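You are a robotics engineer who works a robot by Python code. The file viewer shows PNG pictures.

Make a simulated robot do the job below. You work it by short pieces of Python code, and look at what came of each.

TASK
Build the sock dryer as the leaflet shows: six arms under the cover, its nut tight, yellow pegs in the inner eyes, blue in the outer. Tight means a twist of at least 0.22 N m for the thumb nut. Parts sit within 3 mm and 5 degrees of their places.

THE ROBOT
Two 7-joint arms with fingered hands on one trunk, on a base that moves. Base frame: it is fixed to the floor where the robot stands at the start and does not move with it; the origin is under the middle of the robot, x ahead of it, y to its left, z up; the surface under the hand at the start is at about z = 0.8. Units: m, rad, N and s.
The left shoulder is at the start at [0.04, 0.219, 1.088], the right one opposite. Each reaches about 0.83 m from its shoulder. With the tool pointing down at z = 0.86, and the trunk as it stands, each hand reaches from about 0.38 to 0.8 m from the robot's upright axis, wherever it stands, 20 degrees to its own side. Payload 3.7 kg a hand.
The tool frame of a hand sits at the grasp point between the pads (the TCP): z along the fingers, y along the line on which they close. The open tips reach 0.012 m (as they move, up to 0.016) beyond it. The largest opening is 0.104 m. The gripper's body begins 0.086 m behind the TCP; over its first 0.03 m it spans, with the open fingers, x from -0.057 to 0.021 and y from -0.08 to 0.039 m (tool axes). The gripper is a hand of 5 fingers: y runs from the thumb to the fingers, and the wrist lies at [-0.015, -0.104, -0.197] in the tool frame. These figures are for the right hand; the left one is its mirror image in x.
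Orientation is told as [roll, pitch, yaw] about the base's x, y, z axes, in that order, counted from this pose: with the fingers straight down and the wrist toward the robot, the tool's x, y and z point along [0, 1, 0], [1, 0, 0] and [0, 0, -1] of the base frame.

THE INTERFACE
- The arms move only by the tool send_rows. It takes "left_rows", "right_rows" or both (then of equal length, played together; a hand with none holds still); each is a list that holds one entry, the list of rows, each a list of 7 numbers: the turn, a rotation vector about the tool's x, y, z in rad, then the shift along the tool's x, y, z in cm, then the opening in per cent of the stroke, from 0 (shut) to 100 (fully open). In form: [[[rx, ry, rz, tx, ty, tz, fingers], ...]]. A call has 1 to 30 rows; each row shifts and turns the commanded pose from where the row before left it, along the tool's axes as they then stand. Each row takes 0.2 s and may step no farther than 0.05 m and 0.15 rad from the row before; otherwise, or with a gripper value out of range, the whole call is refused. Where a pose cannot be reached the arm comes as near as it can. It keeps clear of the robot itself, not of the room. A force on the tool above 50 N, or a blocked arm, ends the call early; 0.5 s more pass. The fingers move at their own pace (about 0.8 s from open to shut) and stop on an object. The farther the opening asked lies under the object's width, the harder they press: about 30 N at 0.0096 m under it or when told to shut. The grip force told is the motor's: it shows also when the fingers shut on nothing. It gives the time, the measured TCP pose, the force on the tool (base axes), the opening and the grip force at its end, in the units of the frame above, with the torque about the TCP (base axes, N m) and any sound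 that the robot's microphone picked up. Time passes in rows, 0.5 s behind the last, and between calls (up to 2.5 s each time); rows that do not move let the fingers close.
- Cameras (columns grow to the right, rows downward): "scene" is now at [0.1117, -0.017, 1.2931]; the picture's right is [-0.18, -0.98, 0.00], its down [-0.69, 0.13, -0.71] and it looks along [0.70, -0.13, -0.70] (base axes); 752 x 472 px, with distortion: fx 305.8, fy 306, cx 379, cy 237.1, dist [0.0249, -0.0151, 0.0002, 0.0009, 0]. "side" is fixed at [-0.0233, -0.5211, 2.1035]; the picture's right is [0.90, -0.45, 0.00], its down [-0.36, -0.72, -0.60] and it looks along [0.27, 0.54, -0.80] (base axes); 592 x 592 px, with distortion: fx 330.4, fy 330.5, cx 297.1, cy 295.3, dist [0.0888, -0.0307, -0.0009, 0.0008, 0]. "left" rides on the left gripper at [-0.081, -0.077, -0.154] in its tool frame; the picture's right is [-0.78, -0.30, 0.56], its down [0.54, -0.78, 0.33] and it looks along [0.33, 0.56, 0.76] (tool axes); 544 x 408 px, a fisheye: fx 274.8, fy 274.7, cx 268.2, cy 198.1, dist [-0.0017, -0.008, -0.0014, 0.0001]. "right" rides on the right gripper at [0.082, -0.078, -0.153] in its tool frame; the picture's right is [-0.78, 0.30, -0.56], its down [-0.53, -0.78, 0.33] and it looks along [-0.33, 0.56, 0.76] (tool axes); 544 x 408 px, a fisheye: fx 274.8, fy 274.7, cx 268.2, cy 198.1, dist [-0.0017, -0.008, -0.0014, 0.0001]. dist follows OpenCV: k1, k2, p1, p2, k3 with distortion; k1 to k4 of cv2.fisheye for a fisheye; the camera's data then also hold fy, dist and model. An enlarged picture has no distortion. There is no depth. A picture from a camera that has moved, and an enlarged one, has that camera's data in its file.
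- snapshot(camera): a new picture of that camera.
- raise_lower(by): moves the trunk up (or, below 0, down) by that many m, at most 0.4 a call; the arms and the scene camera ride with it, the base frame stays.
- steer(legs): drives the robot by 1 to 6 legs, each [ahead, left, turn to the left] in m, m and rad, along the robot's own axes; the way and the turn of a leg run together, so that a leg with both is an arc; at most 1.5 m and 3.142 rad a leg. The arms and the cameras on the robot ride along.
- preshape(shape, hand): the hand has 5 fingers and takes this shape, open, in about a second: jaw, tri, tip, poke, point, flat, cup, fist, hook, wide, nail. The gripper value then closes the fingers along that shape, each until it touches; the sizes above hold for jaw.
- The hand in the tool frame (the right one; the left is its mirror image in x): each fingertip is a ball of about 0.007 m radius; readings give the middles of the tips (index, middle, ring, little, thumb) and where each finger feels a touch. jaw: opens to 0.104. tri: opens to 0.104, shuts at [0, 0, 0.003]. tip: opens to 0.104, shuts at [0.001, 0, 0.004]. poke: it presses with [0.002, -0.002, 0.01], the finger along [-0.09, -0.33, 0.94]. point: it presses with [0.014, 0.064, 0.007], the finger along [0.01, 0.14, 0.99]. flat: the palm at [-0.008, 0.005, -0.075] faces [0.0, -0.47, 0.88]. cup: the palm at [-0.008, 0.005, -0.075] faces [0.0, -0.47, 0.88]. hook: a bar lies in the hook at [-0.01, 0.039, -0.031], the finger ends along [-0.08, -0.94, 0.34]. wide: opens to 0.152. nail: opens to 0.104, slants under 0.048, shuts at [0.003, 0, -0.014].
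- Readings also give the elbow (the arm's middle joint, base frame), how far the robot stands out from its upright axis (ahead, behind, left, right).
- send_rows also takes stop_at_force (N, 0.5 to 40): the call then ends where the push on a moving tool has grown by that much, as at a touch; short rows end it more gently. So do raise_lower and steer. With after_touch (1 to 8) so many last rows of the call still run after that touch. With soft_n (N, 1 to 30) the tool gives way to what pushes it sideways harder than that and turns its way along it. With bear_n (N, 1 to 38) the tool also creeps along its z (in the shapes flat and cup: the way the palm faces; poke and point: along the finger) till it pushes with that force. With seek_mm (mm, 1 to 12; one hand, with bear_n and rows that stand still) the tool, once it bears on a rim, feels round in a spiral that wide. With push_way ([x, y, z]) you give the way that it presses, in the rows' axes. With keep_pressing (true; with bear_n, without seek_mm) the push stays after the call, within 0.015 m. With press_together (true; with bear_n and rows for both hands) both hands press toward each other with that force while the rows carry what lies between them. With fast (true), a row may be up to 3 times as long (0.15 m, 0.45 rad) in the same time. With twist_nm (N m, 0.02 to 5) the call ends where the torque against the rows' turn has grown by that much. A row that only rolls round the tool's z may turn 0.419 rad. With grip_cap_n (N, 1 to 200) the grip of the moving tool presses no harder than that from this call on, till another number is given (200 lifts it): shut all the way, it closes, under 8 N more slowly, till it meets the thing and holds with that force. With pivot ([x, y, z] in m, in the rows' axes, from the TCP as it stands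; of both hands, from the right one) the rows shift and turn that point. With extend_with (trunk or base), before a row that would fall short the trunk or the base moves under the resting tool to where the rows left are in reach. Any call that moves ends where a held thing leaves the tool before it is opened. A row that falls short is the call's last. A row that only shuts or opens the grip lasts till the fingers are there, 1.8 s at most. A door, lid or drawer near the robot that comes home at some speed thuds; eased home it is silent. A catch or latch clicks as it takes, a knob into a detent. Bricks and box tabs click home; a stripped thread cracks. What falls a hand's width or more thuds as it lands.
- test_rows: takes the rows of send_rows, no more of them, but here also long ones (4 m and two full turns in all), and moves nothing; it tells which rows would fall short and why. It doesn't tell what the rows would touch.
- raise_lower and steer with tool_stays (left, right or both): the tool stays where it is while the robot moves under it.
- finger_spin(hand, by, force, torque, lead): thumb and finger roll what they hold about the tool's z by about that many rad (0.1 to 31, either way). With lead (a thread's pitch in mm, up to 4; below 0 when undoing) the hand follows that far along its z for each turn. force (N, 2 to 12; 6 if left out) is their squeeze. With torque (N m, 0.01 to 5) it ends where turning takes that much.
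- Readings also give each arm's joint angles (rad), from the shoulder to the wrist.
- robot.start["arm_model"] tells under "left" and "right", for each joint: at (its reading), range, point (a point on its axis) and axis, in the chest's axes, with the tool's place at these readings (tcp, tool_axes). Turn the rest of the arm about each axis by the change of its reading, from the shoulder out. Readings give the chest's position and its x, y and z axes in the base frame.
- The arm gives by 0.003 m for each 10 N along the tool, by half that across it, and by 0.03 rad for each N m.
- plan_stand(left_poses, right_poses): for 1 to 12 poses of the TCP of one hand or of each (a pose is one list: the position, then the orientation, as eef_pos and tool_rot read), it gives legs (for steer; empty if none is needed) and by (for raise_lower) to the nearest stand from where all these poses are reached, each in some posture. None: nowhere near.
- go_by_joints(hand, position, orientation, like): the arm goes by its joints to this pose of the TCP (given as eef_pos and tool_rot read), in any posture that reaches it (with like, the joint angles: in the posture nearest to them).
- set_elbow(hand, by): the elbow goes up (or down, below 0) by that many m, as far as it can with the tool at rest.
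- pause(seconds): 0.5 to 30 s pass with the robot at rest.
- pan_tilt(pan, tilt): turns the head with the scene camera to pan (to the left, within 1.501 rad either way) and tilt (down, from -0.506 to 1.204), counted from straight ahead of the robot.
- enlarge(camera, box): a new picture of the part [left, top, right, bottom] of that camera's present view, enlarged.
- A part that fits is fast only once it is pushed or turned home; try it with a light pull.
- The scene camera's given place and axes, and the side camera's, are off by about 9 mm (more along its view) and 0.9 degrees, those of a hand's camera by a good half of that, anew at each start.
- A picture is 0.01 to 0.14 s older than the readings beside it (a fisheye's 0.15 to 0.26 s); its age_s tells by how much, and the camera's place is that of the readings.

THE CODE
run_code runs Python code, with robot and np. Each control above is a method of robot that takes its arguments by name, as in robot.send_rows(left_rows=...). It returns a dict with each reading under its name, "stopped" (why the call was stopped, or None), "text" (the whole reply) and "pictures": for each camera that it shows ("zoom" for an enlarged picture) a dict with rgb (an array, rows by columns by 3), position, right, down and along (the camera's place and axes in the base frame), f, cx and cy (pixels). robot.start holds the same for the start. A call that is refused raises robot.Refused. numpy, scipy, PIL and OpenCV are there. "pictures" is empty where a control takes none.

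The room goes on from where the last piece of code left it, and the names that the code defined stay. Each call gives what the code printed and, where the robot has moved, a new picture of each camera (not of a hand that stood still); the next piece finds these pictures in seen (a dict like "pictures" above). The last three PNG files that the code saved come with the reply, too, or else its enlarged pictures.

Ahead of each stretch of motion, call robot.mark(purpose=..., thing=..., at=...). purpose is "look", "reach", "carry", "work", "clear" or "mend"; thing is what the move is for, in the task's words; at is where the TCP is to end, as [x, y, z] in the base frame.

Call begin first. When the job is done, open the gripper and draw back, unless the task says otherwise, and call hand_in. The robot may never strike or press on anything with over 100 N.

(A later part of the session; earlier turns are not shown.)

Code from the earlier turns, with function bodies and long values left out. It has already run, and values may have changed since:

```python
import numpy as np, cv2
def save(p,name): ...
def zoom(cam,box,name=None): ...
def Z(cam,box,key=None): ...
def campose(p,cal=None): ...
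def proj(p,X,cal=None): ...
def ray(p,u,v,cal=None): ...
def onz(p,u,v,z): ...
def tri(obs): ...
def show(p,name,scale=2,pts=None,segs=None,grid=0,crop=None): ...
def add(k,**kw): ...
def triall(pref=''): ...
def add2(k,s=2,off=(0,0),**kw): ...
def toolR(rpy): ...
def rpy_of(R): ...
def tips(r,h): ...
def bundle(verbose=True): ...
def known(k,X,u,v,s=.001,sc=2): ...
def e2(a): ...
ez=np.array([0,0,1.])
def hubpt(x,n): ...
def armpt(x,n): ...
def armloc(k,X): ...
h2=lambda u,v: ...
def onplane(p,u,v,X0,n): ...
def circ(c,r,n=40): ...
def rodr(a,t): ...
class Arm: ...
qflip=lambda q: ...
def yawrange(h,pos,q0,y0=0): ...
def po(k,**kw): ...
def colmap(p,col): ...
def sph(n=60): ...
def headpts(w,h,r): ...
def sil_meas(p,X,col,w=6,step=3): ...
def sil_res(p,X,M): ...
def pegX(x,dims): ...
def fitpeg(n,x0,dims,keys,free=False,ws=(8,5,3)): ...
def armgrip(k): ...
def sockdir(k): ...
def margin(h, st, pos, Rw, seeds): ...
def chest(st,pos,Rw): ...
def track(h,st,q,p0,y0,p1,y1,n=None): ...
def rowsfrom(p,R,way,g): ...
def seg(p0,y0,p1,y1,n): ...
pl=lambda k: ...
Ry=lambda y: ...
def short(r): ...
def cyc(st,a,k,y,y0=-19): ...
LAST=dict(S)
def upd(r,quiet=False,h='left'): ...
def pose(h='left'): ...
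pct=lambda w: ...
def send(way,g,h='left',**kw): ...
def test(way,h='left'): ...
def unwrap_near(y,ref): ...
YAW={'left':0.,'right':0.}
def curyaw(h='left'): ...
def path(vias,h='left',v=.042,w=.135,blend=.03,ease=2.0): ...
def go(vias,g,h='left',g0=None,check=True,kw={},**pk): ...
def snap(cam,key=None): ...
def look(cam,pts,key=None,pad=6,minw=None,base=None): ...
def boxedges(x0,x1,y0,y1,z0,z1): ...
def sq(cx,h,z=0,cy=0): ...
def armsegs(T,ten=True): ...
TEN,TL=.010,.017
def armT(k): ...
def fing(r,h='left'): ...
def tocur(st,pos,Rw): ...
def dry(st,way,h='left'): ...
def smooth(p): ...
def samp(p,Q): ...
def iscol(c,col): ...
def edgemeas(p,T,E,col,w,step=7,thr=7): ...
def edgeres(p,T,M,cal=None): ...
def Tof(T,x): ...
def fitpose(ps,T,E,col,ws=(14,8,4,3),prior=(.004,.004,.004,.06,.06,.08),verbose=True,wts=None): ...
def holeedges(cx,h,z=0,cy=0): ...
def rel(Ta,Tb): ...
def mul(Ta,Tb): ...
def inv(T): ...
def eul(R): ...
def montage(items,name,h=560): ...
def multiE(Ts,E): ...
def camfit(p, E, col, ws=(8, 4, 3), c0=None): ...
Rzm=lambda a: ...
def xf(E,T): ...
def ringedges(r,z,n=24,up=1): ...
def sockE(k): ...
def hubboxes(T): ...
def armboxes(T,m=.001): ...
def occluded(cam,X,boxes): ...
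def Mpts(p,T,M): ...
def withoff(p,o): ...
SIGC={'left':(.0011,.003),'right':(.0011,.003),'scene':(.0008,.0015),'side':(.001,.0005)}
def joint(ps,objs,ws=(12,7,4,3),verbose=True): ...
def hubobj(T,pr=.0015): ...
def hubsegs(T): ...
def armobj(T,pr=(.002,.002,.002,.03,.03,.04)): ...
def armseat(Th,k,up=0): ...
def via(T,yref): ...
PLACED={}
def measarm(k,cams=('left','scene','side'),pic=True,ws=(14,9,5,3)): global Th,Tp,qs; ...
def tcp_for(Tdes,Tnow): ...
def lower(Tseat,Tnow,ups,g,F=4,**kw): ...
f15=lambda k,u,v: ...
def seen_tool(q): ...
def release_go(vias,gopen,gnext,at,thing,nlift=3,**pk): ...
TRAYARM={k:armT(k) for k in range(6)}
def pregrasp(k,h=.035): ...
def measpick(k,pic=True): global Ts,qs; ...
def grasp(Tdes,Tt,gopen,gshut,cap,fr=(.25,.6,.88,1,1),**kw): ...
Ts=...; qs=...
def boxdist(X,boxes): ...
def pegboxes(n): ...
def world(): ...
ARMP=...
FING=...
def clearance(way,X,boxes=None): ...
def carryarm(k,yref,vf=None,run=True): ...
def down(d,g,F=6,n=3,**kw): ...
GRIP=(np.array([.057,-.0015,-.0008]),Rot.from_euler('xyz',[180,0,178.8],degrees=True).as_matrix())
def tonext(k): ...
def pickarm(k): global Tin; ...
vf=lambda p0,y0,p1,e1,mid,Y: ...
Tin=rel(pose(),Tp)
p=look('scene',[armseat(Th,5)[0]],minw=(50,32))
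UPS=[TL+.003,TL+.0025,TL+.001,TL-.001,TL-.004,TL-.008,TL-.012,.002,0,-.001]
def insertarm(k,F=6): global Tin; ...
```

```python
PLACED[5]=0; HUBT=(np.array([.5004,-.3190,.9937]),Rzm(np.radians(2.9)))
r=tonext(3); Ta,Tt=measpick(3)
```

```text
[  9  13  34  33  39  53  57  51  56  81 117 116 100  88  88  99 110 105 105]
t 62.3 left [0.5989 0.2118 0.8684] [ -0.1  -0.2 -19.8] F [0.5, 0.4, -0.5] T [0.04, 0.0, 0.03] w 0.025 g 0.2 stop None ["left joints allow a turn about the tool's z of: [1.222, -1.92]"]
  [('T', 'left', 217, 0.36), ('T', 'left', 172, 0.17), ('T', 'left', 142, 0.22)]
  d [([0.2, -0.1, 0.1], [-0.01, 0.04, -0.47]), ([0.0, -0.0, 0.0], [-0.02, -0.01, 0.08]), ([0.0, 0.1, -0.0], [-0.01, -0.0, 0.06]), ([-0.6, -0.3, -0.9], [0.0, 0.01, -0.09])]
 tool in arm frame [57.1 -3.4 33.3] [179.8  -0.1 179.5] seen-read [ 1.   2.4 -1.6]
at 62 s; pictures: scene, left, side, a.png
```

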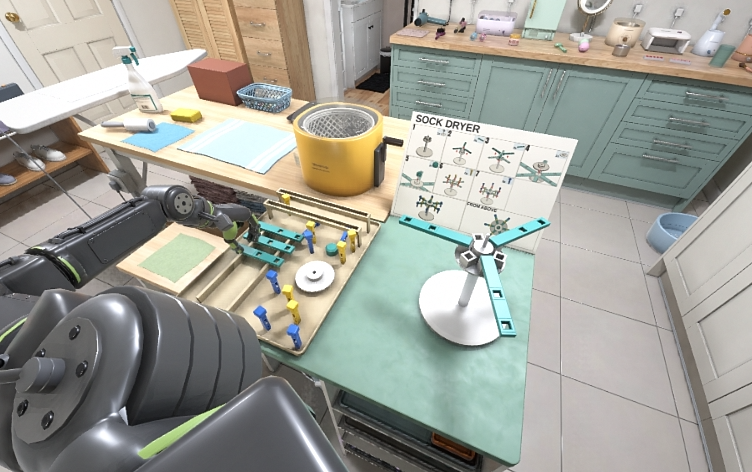

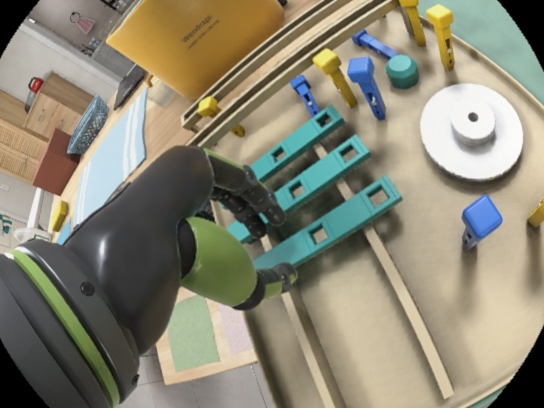

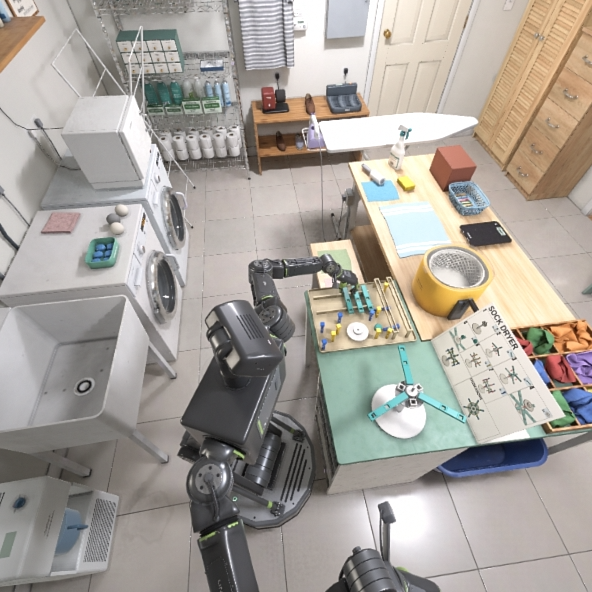

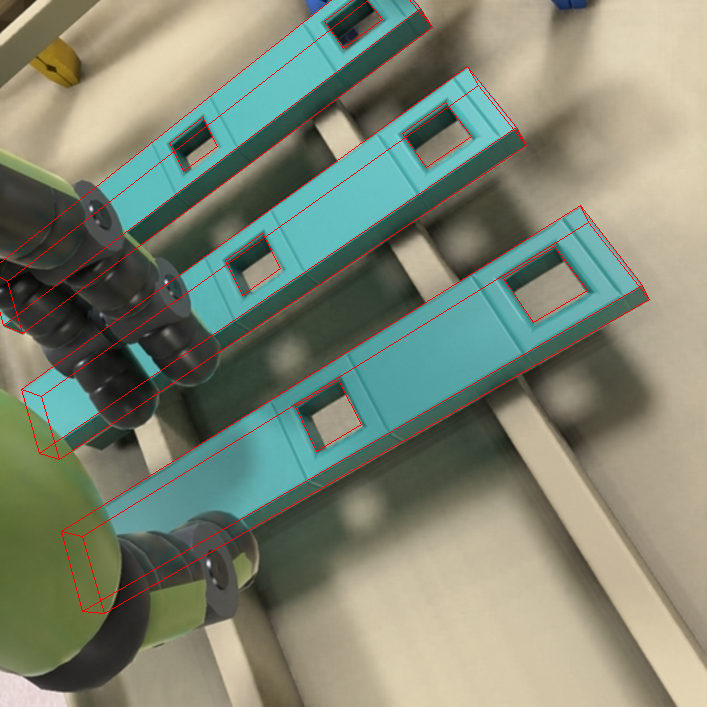

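```python
def pickarm(k,shift=.003):
    global Tin
    w=LAST['left_grip_width']; y=-np.clip((w-.022)/2-.001,.0004,.002)
    pts=[(y,.024),(y,.012),(y,.004),(y-shift*.5,.001),(y-shift,-.0022),(y-shift,-.0022)]
    way=[tcp_for(mul(Ta,(np.array([.058,a,b]),GRIP[1])),Tt) for a,b in pts]; way.append(way[-1])
    r=send(way,[pct(.027)]*6+[pct(.008)],grip_cap_n=20); fing(r)
    T0=mul(Ta,(np.array([0,y-shift,0]),np.eye(3)))
    X=np.concatenate(armsegs(Ta,0)); ps=[look('left',X),look('scene',X,minw=(70,45)),look('side',X,minw=(50,50))]
    del TRAYARM[k]; js=sorted(TRAYARM)[:2]
    Ts,qs,C=joint(ps,[armobj(T0,(.003,.003,.001,.03,.02,.04))]+[armobj(TRAYARM[j],(.001,.001,.0003,.003,.003,.01)) for j in js],ws=(16,10,5,3),verbose=2)
    a=rel(seen_tool(qs[0]),Ts[0]); print(' in hand',(a[0]*1000).round(1),eul(a[1])); Tin=(a[0]+[-.0008,0,0],a[1])
    montage([(qs[0],{}),(qs[1],{})],'a.png',400)
pickarm(3)
```

```text
t 64.7 left [0.5969 0.2112 0.8317] [ -0.3   0.4 -20.9] F [-0.8, 0.0, -0.5] T [0.02, 0.0, 0.04] w 0.0161 g 20.3 stop None ["left joints allow a turn about the tool's z of: [1.222, -1.92]"]
['left_fingertips: [[-0.0091, 0.0153, 0.0046], [0.008, 0.015, 0.0038], [0.0252, -0.0069, -0.0609], [0.0357, -0.0083, -0.0659], [-0.0004, -0.0164, 0.0034]]', 'left_touch: [[-0.0094, 0.0108, 0.0043], [0.0078, 0.0103, 0.0039], -, -, [0.0005, -0.012, 0.0028]]']
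  [('T', 'left', 215, 0.42), ('T', 'left', 165, 0.34), ('T', 'left', 97, 0.22), ('T', 'scene', 246, 0.26), ('T', 'scene', 207, 0.28), ('T', 'scene', 73, 0.21), ('T', 'side', 114, 0.29), ('T', 'side', 94, 0.26), ('T', 'side', 88, 0.31)]
  d [([-1.2, 0.4, 0.4], [0.64, 0.71, -0.14]), ([2.3, -0.6, 0.1], [0.11, -0.06, -0.92]), ([-0.6, 0.5, -0.1], [0.04, -0.04, 0.08]), ([-2.8, -0.6, -0.0], [-0.06, 0.01, -0.17]), ([0.1, 0.0, -0.1], [-0.04, 0.03, 0.07]), ([-0.5, 0.3, -0.2], [0.0, 0.01, 0.01])]
 in hand [59.5 -1.8 -3.3] [179.2  -0.6 178.6]
at 65 s; pictures: scene, left, side, a.png
```

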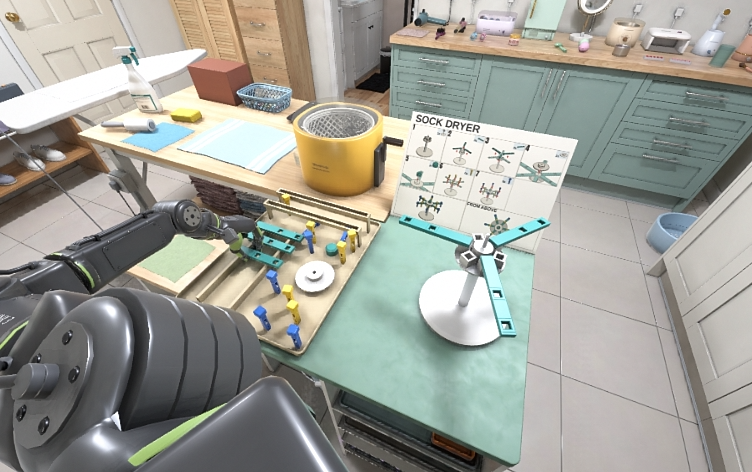

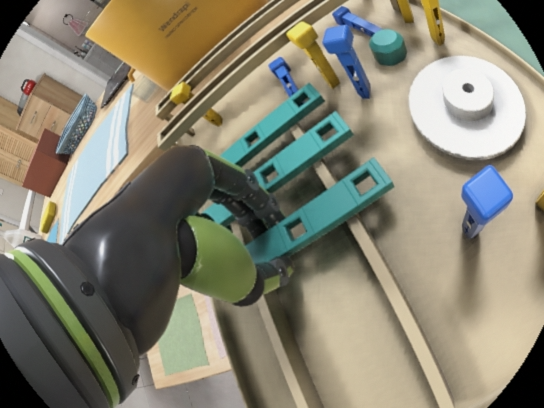

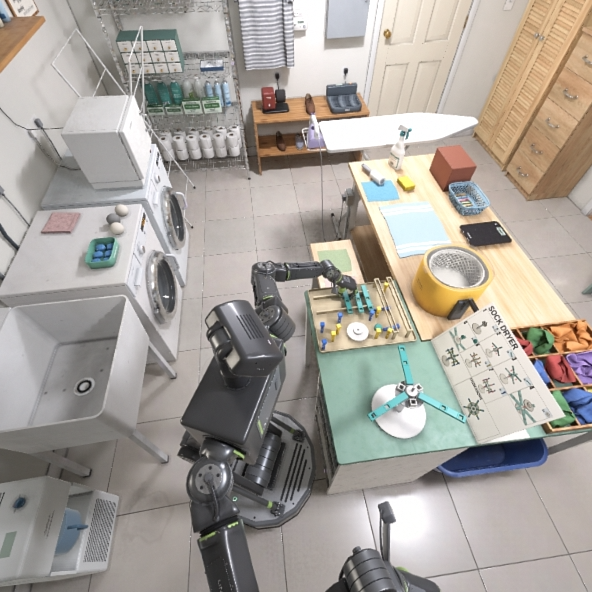

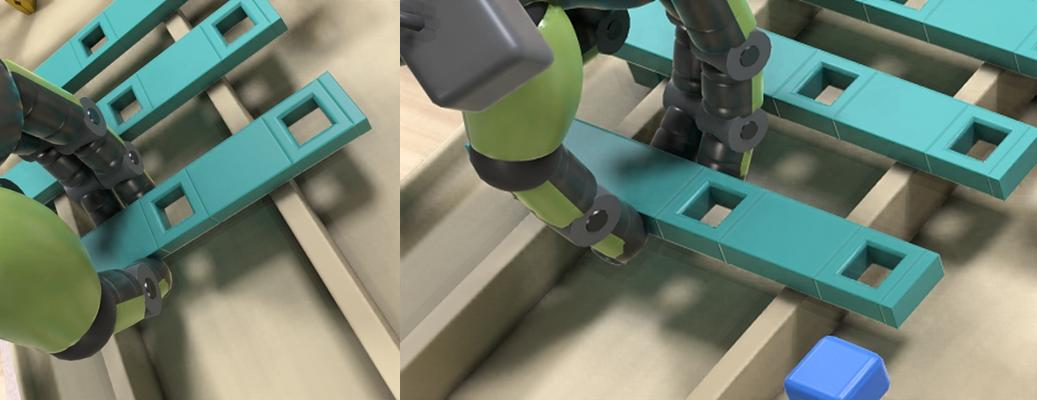

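```python
TRAYARM[4]=Ts[1] if False else Tof(TRAYARM[4],np.array([.0025,-.0008,0,0,0,np.radians(-1.0)]))
def carryarm(k,yref,vf=None,run=True,up=.008):
    p0,_=pose(); y0=curyaw(); p1,e1=via(mul(armseat(HUBT,k,TL+up),inv(Tin)),yref); Y=lambda s:y0+(e1[2]-y0)*s
    mid=lambda s,z:np.r_[p0[:2]+(p1[:2]-p0[:2])*s,z]
    vias=vf(p0,y0,p1,e1,mid,Y)
    way=path(vias,v=.044,w=.143,blend=.025); X=np.r_[ARMP@Tin[1].T+Tin[0],FING]; c=clearance(way,X); t=test(way); print(len(way),c,t)
    if run and 'fall short' not in t and c.min()>=4:
        robot.mark(purpose="carry",thing="arm",at=[float(v) for v in p1-ez*(TL+up)])
        r=send(way,pct(.008)); YAW['left']=e1[2]; fing(r); return measarm(k,ws=(18,12,7,4,3))
vf=lambda p0,y0,p1,e1,mid,Y:[(p0+ez*.075,y0),(mid(.05,.98),Y(.1)),(mid(.5,1.075),Y(.55)),(p1+ez*.04,e1),(p1,e1)]
carryarm(0,93,vf)
```

```text
19 [ 41  41  42  66  90 109 123 133 112  97  91  72  57  47  42  41  24  14  10] every row is in reach
t 69.8 left [ 0.5841 -0.3148  1.0243] [-0.8 -0.8 91.4] F [0.1, -0.7, 0.1] T [-0.02, -0.02, -0.03] w 0.0153 g 20.3 stop None ["left joints allow a turn about the tool's z of: [4.363, -0.175]"]
['left_fingertips: [[-0.0091, 0.0153, 0.0046], [0.008, 0.015, 0.0038], [0.0251, -0.0035, -0.0659], [0.0367, -0.0044, -0.0709], [-0.0004, -0.0164, 0.0034]]', 'left_touch: [[-0.0087, 0.0113, 0.0041], [0.0081, 0.0115, 0.0036], -, -, [-0.0004, -0.0117, 0.0025]]']
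  [('W', 'left', 53, 0.62), ('T', 'left', 175, 0.13), ('W', 'scene', 123, 0.27), ('T', 'scene', 72, 0.2), ('W', 'side', 162, 0.32), ('T', 'side', 45, 0.24)]
  d [([-0.4, 0.1, 0.2], [-0.0, -0.01, 0.0]), ([0.6, 0.7, -2.0], [0.65, 0.23, -0.33]), ([2.5, -0.6, 0.2], [-0.08, -0.15, 0.01]), ([-0.2, -0.1, 0.0], [-0.01, 0.01, -0.02]), ([-0.6, 0.2, -0.3], [0.0, 0.01, 0.0])]
 tenon tip vs socket mouth (radial,tangential,up) mm [2.85 0.48 4.91] angles [ 0.7  0.  -0.4]
at 70 s; pictures: scene, left, side, a.png
```

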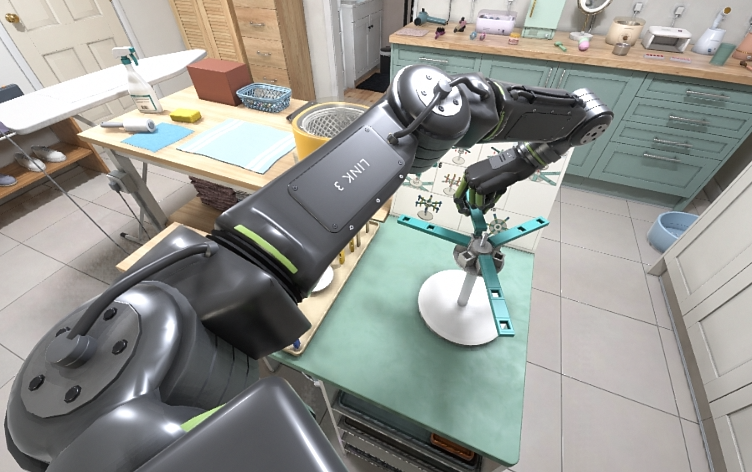

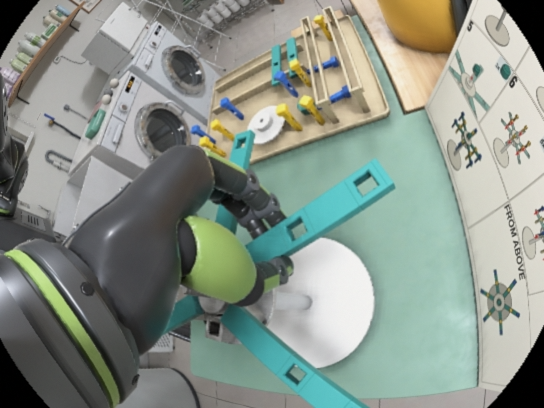

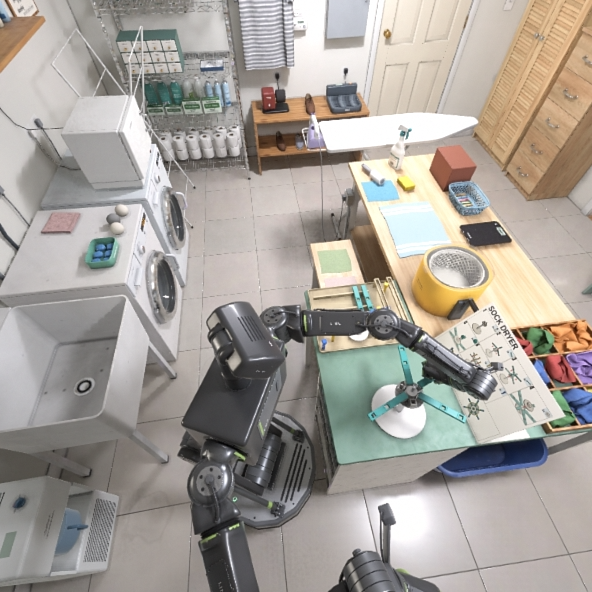

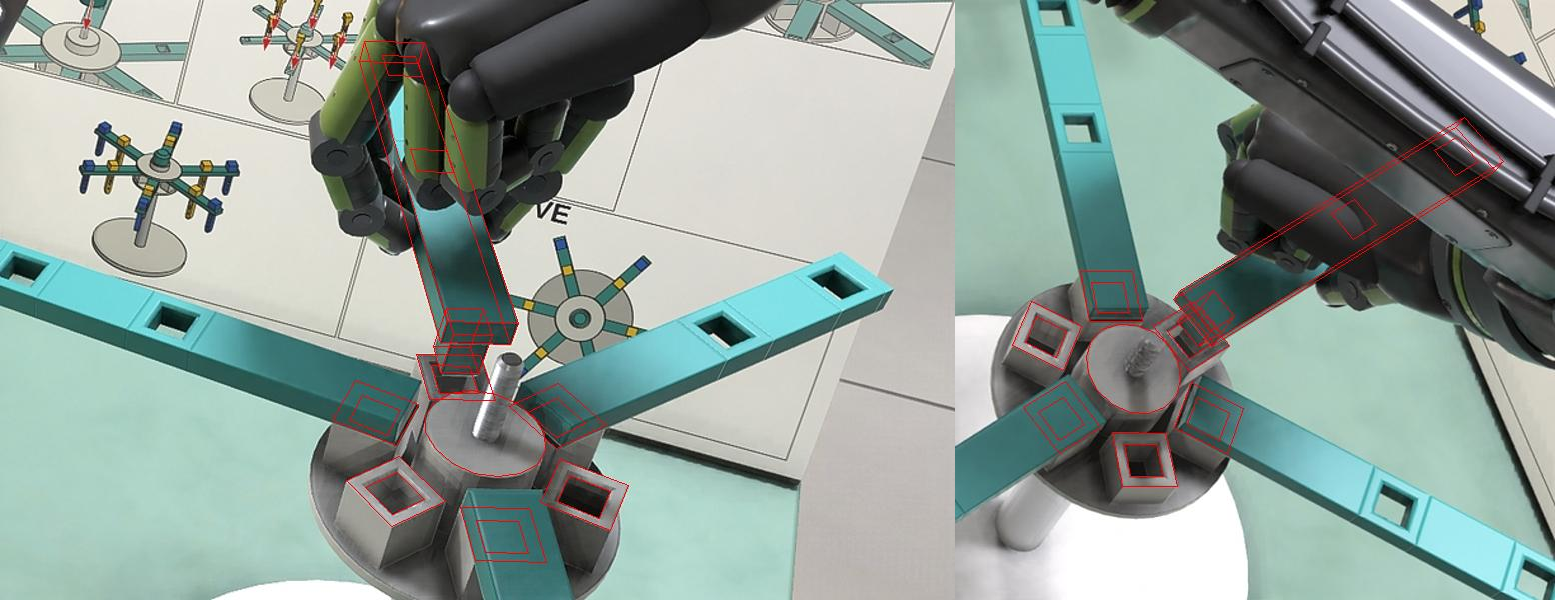

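```python
CALSET=[(0,[dict(q) for q in qs])]
tip,D=insertarm(0)
```

```text
t 72.2 left [ 0.5807 -0.315   1.0016] [-0.7 -0.5 91.9] F [0.4, 0.5, 2.4] T [0.03, 0.02, 0.02] w 0.0152 g 20.2 stop None ["left joints allow a turn about the tool's z of: [4.538, -0.349]"]
 above seat by mm -0.8
['left_fingertips: [[-0.0091, 0.0153, 0.0046], [0.008, 0.015, 0.0038], [0.0251, -0.0035, -0.0659], [0.0367, -0.0044, -0.0709], [-0.0004, -0.0164, 0.0034]]', 'left_touch: [[-0.0088, 0.0112, 0.0044], [0.0079, 0.0109, 0.0043], -, -, [0.0001, -0.0103, 0.0022]]']
  [('W', 'left', 45, 0.41), ('T', 'left', 162, 0.1), ('W', 'scene', 124, 0.21), ('T', 'scene', 50, 0.14), ('W', 'side', 143, 0.27), ('T', 'side', 36, 0.25)]
  d [([-0.2, 0.1, -0.1], [0.0, 0.0, 0.01]), ([0.6, 0.5, 0.8], [-0.07, 0.06, 0.41]), ([1.8, -0.6, 0.7], [-0.03, -0.08, -0.04]), ([-0.1, -0.0, 0.0], [-0.0, 0.01, -0.01]), ([-0.6, 0.0, -0.2], [0.0, 0.01, 0.0])]
 tenon tip vs socket mouth (radial,tangential,up) mm [ -0.27   0.35 -16.65] angles [0.2 0.2 0.5]
at 72 s; pictures: scene, left, side, a.png
```

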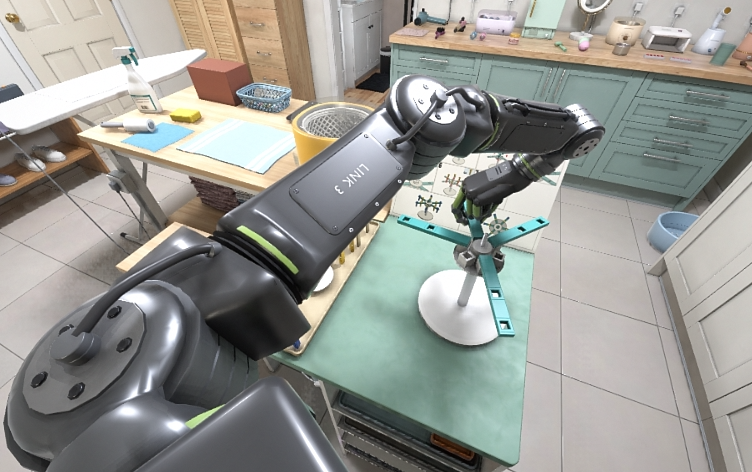

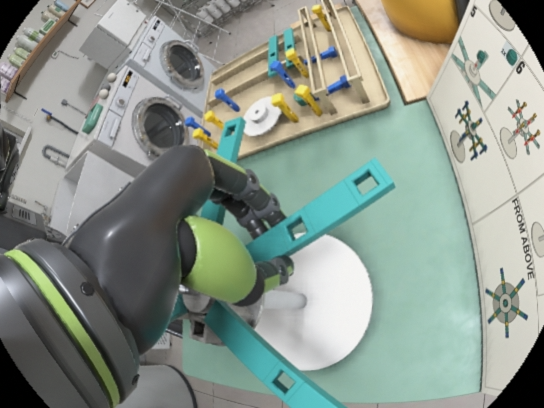

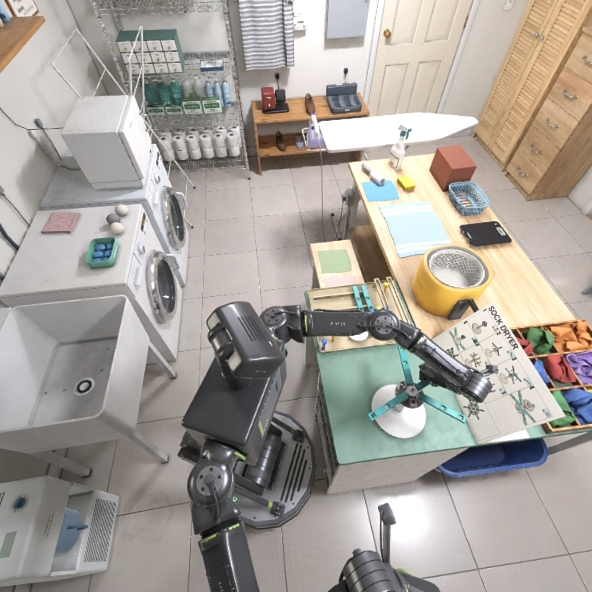

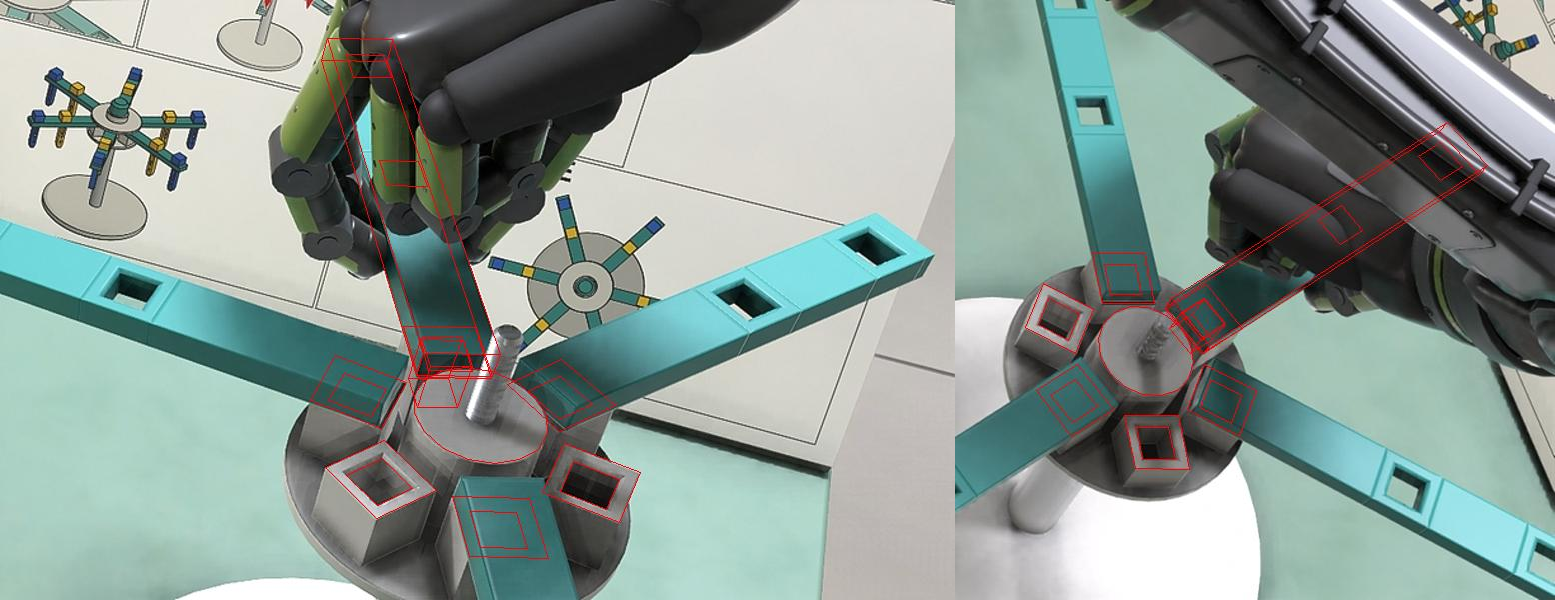

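```python
PLACED[0]=0; HUBT=(np.array([.5002,-.3190,.9937]),Rzm(np.radians(2.9)))
r=tonext(4); Ta,Tt=measpick(4)
```

```text
[  9  11  32  42  51  52  56  57  63  82 110 120 104  89  86  90  72  58  57]
t 78.1 left [0.6456 0.1967 0.8663] [ -0.1  -0.2 -21. ] F [0.9, 0.3, -0.3] T [-0.04, 0.0, -0.03] w 0.0259 g 0.0 stop None ["left joints allow a turn about the tool's z of: [0.873, -2.967]"]
  [('T', 'left', 209, 0.28), ('T', 'left', 170, 0.19)]
  d [([0.7, -0.1, 0.0], [-0.0, 0.03, -0.04]), ([-0.0, 0.1, -0.0], [-0.02, 0.0, 0.1]), ([-0.3, -0.9, -0.5], [-0.04, -0.01, -0.11])]
 tool in arm frame [58.7 -3.  32.3] [179.6   0.1 179. ] seen-read [ 0.3  0.4 -0.4]
at 78 s; pictures: scene, left, side, a.png
```

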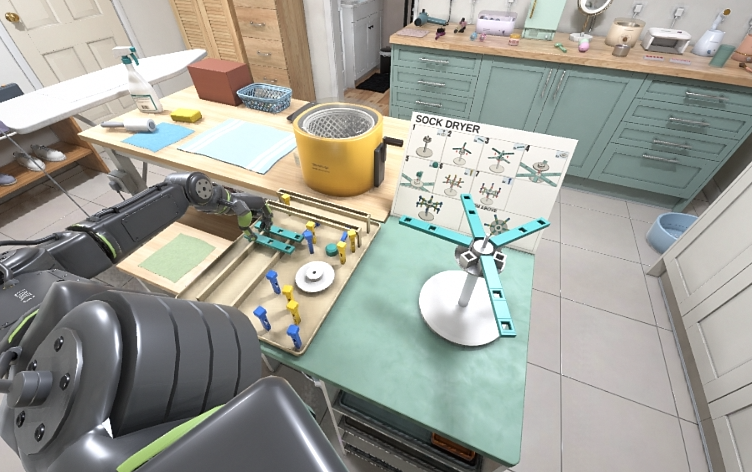

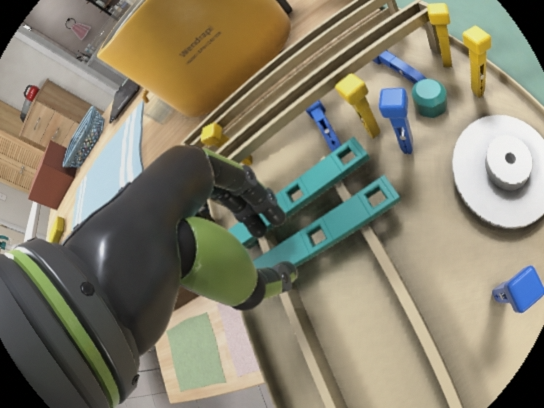

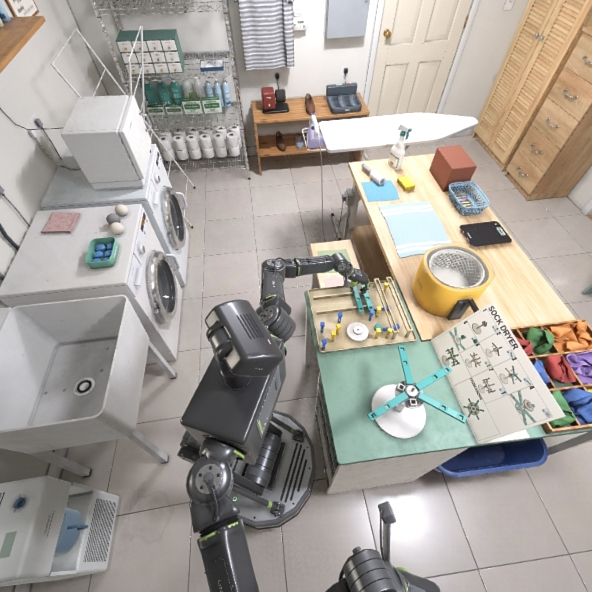

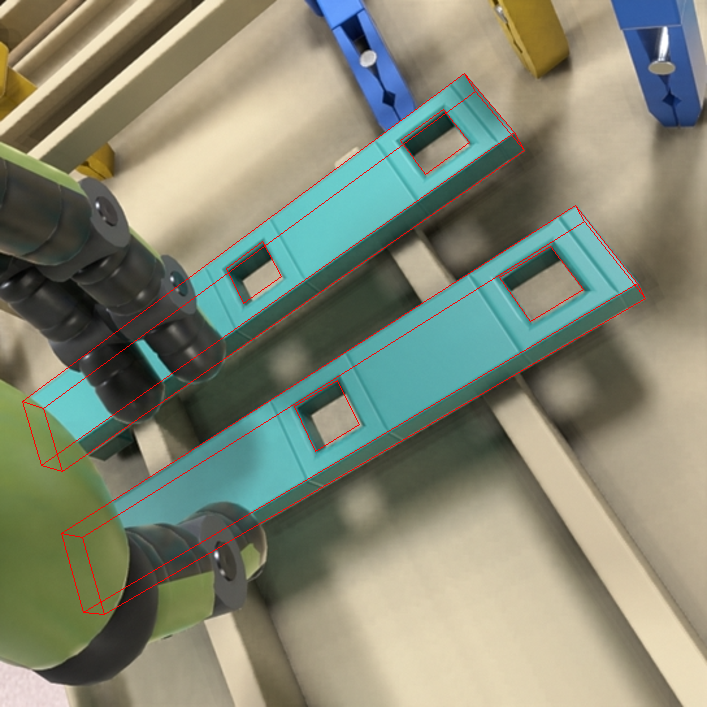

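```python
def pickarm(k,shift=.004,zf=-.001):
    global Tin
    w=LAST['left_grip_width']; y=-np.clip((w-.022)/2-.001,.0004,.002)
    pts=[(y,.024),(y,.012),(y,.005),(y-shift*.6,.0025),(y-shift,zf),(y-shift,zf)]
    way=[tcp_for(mul(Ta,(np.array([.058,a,b]),GRIP[1])),Tt) for a,b in pts]; way.append(way[-1])
    r=send(way,[pct(.027)]*6+[pct(.008)],grip_cap_n=20); fing(r)
    T0=mul(Ta,(np.array([0,y-shift,0]),np.eye(3)))
    X=np.concatenate(armsegs(Ta,0)); ps=[look('left',X),look('scene',X,minw=(70,45)),look('side',X,minw=(50,50))]
    del TRAYARM[k]; js=sorted(TRAYARM)[:2]
    Ts,qs,C=joint(ps,[armobj(T0,(.003,.003,.001,.03,.02,.04))]+[armobj(TRAYARM[j],(.001,.001,.0003,.003,.003,.01)) for j in js],ws=(16,10,5,3),verbose=2)
    a=rel(seen_tool(qs[0]),Ts[0]); print(' in hand',(a[0]*1000).round(1),eul(a[1])); Tin=(a[0]+[-.0025,0,0],a[1])
    montage([(qs[0],{}),(qs[1],{})],'a.png',400)
pickarm(4)
```

```text
t 80.7 left [0.6438 0.1981 0.8359] [  0.2   0.3 -20.8] F [-0.3, -0.1, 2.7] T [-0.03, -0.02, 0.07] w 0.0182 g 20.3 stop None ["left joints allow a turn about the tool's z of: [0.873, -1.396]"]
['left_fingertips: [[-0.0092, 0.0165, 0.0037], [0.0089, 0.0161, 0.0034], [0.0249, -0.0066, -0.0608], [0.0366, -0.0082, -0.0674], [-0.0003, -0.0148, 0.0021]]', 'left_touch: [[-0.009, 0.0116, 0.005], [0.0099, 0.0117, 0.0028], -, -, [0.0007, -0.0102, 0.0039]]']
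  [('T', 'left', 203, 0.58), ('T', 'left', 84, 1.46), ('T', 'scene', 237, 0.31), ('T', 'scene', 193, 0.25), ('T', 'side', 103, 0.21), ('T', 'side', 86, 0.38)]
  d [([-0.2, 0.5, 0.0], [0.35, 0.8, 0.23]), ([0.7, 0.1, 0.1], [0.0, -0.01, -0.3]), ([0.3, -1.6, -2.9], [-0.09, 0.22, -0.05]), ([-0.3, 0.1, 0.1], [-0.0, 0.01, 0.03]), ([-0.4, 0.4, -0.1], [0.01, 0.01, 0.01])]
 in hand [58.4 -2.3 -3.3] [179.4   0.  178.8]
at 81 s; pictures: scene, left, side, a.png
```

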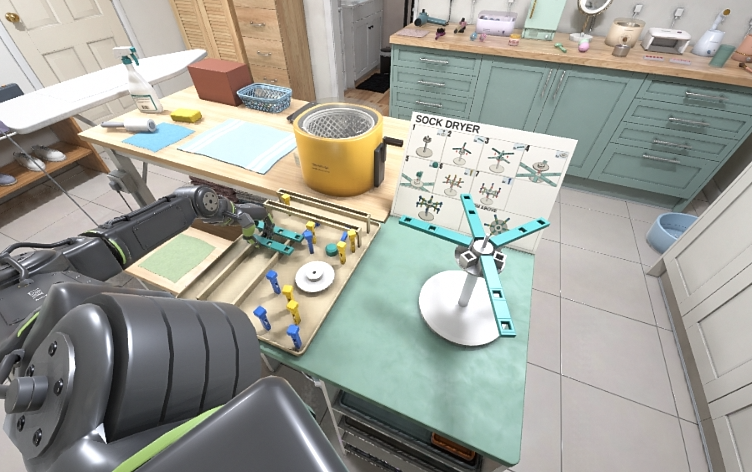

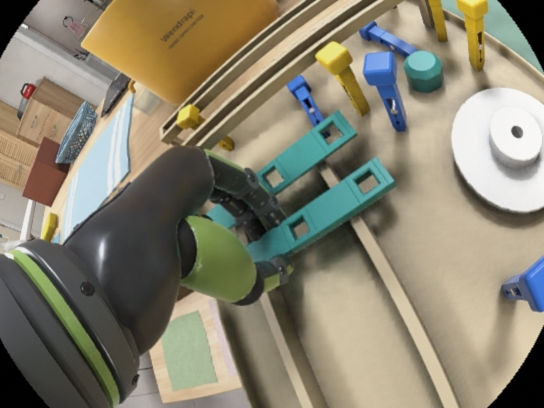

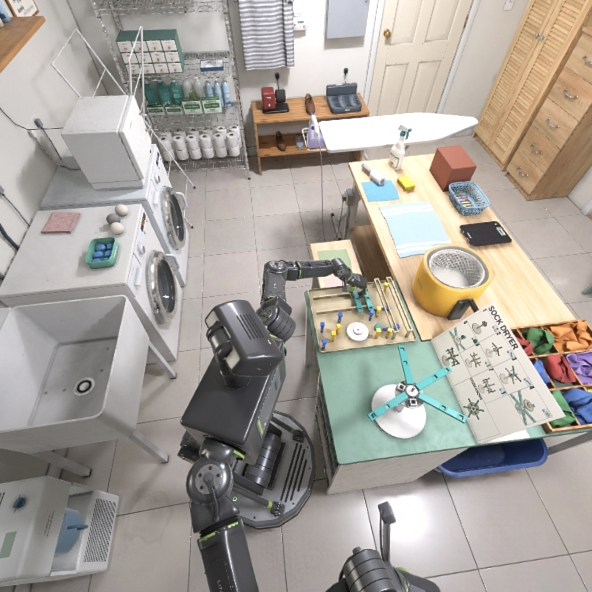

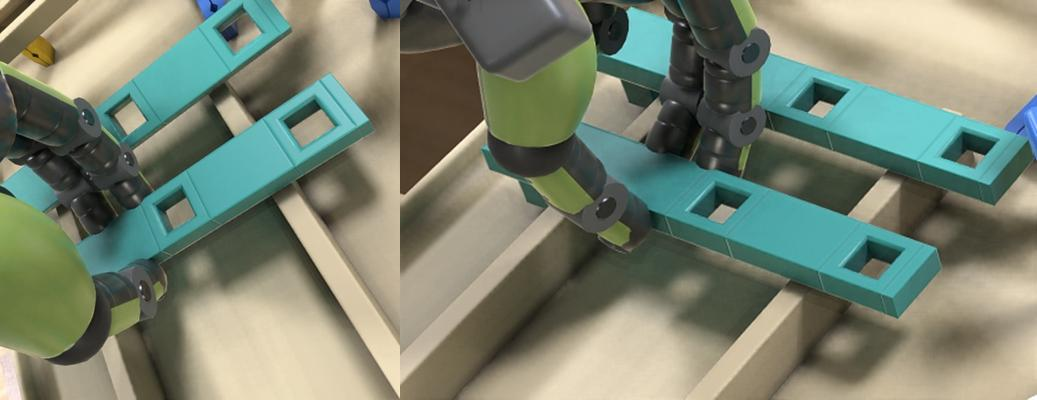

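```python
Tin=(np.array([.0565,-.002,.0008]),Tin[1])
_path=path
def path(vias,h='left',settle=1,**kw):
    w=_path(vias,h,**kw); path.last=_path.last if hasattr(_path,'last') else path.last
    return w+[w[-1]]*settle
vf=lambda p0,y0,p1,e1,mid,Y:[(p0+ez*.08,y0),(mid(.05,.98),Y(.12)),(mid(.5,1.075),Y(.6)),(p1+ez*.045,e1),(p1,e1)]
carryarm(2,-147,vf)
```

```text
22 [ 28  28  28  51  82 106 115 118 121 131 144 125 107  75  50  47  46  45  25  14  10  10] every row is in reach
t 86.3 left [ 0.4536 -0.2501  1.0277] [   0.1   -0.6 -148.5] F [0.0, 1.4, -1.2] T [-0.02, 0.0, 0.0] w 0.0184 g 19.5 stop None ["left joints allow a turn about the tool's z of: [2.094, -4.014]"]
['left_fingertips: [[-0.0092, 0.0165, 0.0037], [0.0078, 0.0161, 0.003], [0.0254, -0.0054, -0.0663], [0.0371, -0.0048, -0.0707], [-0.0008, -0.0149, 0.0018]]', 'left_touch: [[-0.0092, 0.012, 0.004], [0.0075, 0.0124, 0.0026], -, -, [0.0008, -0.0103, 0.0018]]']
  [('W', 'left', 14, 0.46), ('T', 'left', 170, 0.3), ('W', 'scene', 61, 0.32), ('T', 'scene', 200, 0.17), ('W', 'side', 111, 0.2), ('T', 'side', 132, 0.14)]
  d [([0.4, -0.1, 0.1], [-0.01, -0.0, 0.09]), ([-0.7, -2.1, -1.2], [0.16, 0.46, -0.33]), ([-0.5, 2.7, 0.4], [0.1, 0.05, -0.24]), ([0.2, -0.4, -0.1], [-0.01, -0.01, -0.0]), ([-0.3, 0.0, -0.1], [-0.0, 0.01, 0.0])]
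 tenon tip vs socket mouth (radial,tangential,up) mm [2.54 3.07 6.09] angles [ 0.3 -0.3 -0.7]
at 86 s; pictures: scene, left, side, a.png
```

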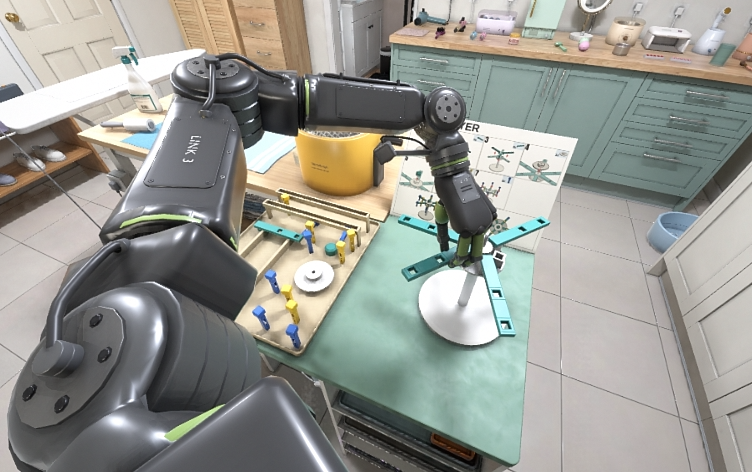

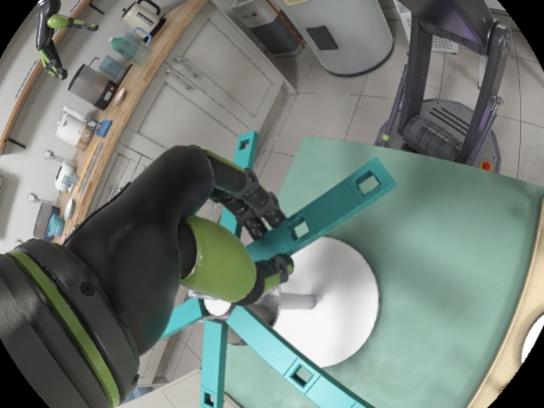

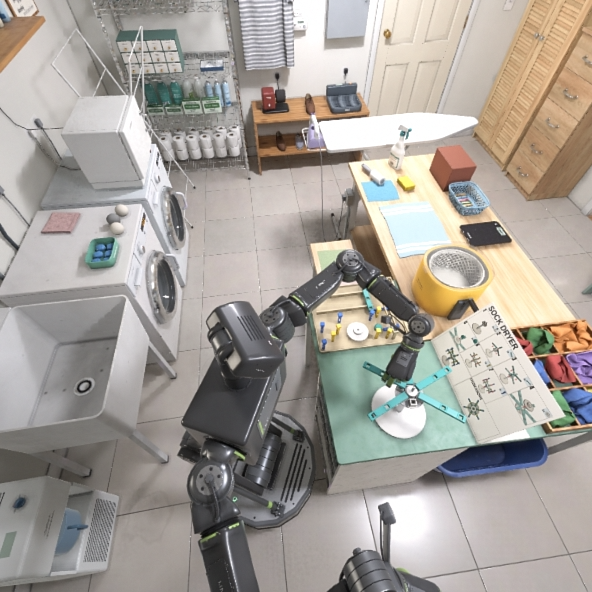

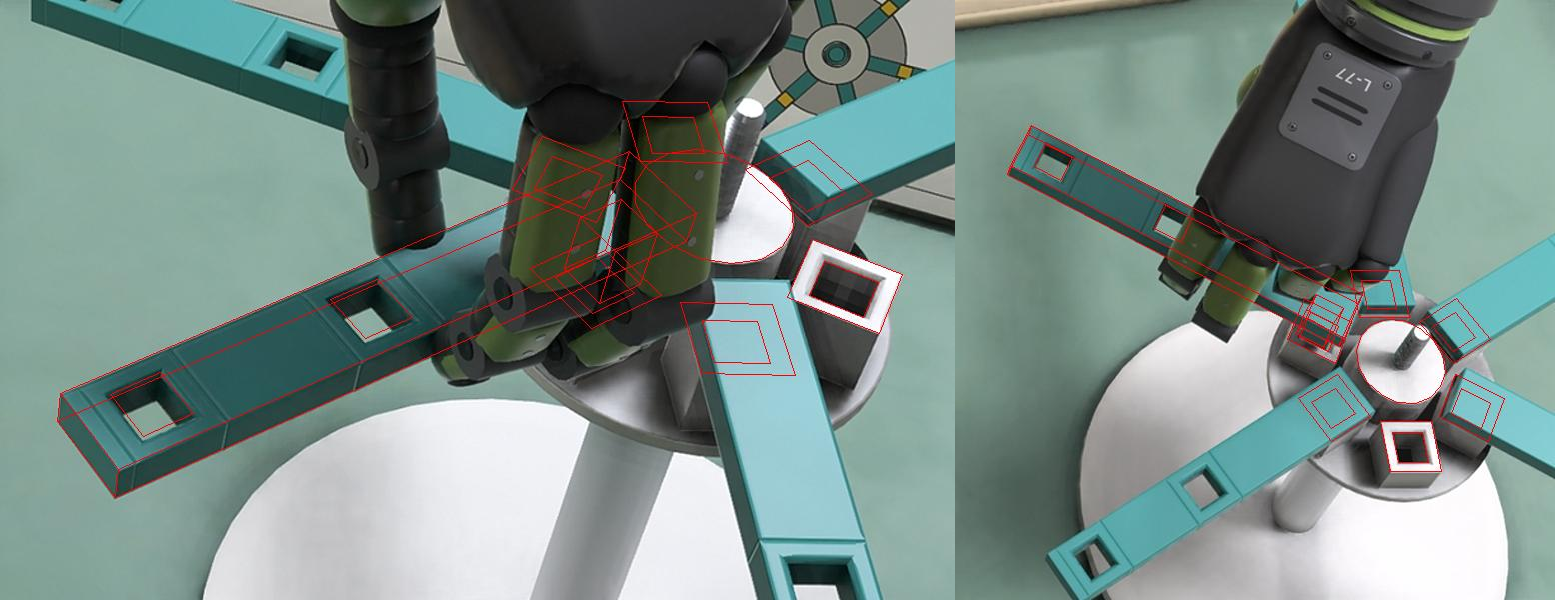

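```python
CALSET.append((2,[dict(q) for q in qs]))
UPS=[TL+.004,TL+.003,TL+.0015,TL-.001,TL-.004,TL-.008,TL-.012,.002,0,-.001]
tip,D=insertarm(2)
```

```text
t 88.7 left [ 0.4567 -0.2498  1.0047] [   0.7   -0.4 -148.1] F [-0.9, 0.8, 0.2] T [-0.02, 0.03, -0.02] w 0.0184 g 19.9 stop None ["left joints allow a turn about the tool's z of: [2.094, -3.665]"]
 above seat by mm 0.4
['left_fingertips: [[-0.0092, 0.0165, 0.0037], [0.0078, 0.0161, 0.003], [0.0254, -0.0054, -0.0663], [0.0371, -0.0048, -0.0707], [-0.0008, -0.0149, 0.0018]]', 'left_touch: [[-0.0089, 0.0122, 0.0043], [0.0073, 0.0115, 0.0029], -, -, [-0.001, -0.0097, 0.002]]']
  [('W', 'left', 14, 0.54), ('T', 'left', 158, 0.23), ('W', 'scene', 63, 0.33), ('T', 'scene', 202, 0.22), ('W', 'side', 99, 0.21), ('T', 'side', 124, 0.15)]
  d [([0.1, -0.2, 0.0], [-0.01, -0.0, 0.22]), ([0.0, -0.3, -0.1], [-0.41, 0.01, 0.5]), ([-0.1, 2.3, 0.8], [0.02, -0.03, -0.17]), ([0.2, -0.5, -0.2], [-0.01, 0.0, -0.02]), ([-0.5, -0.0, -0.1], [-0.0, 0.01, 0.0])]
 tenon tip vs socket mouth (radial,tangential,up) mm [  0.29  -0.14 -16.51] angles [0.3 0.6 0.1]
at 89 s; pictures: scene, left, side, a.png
```

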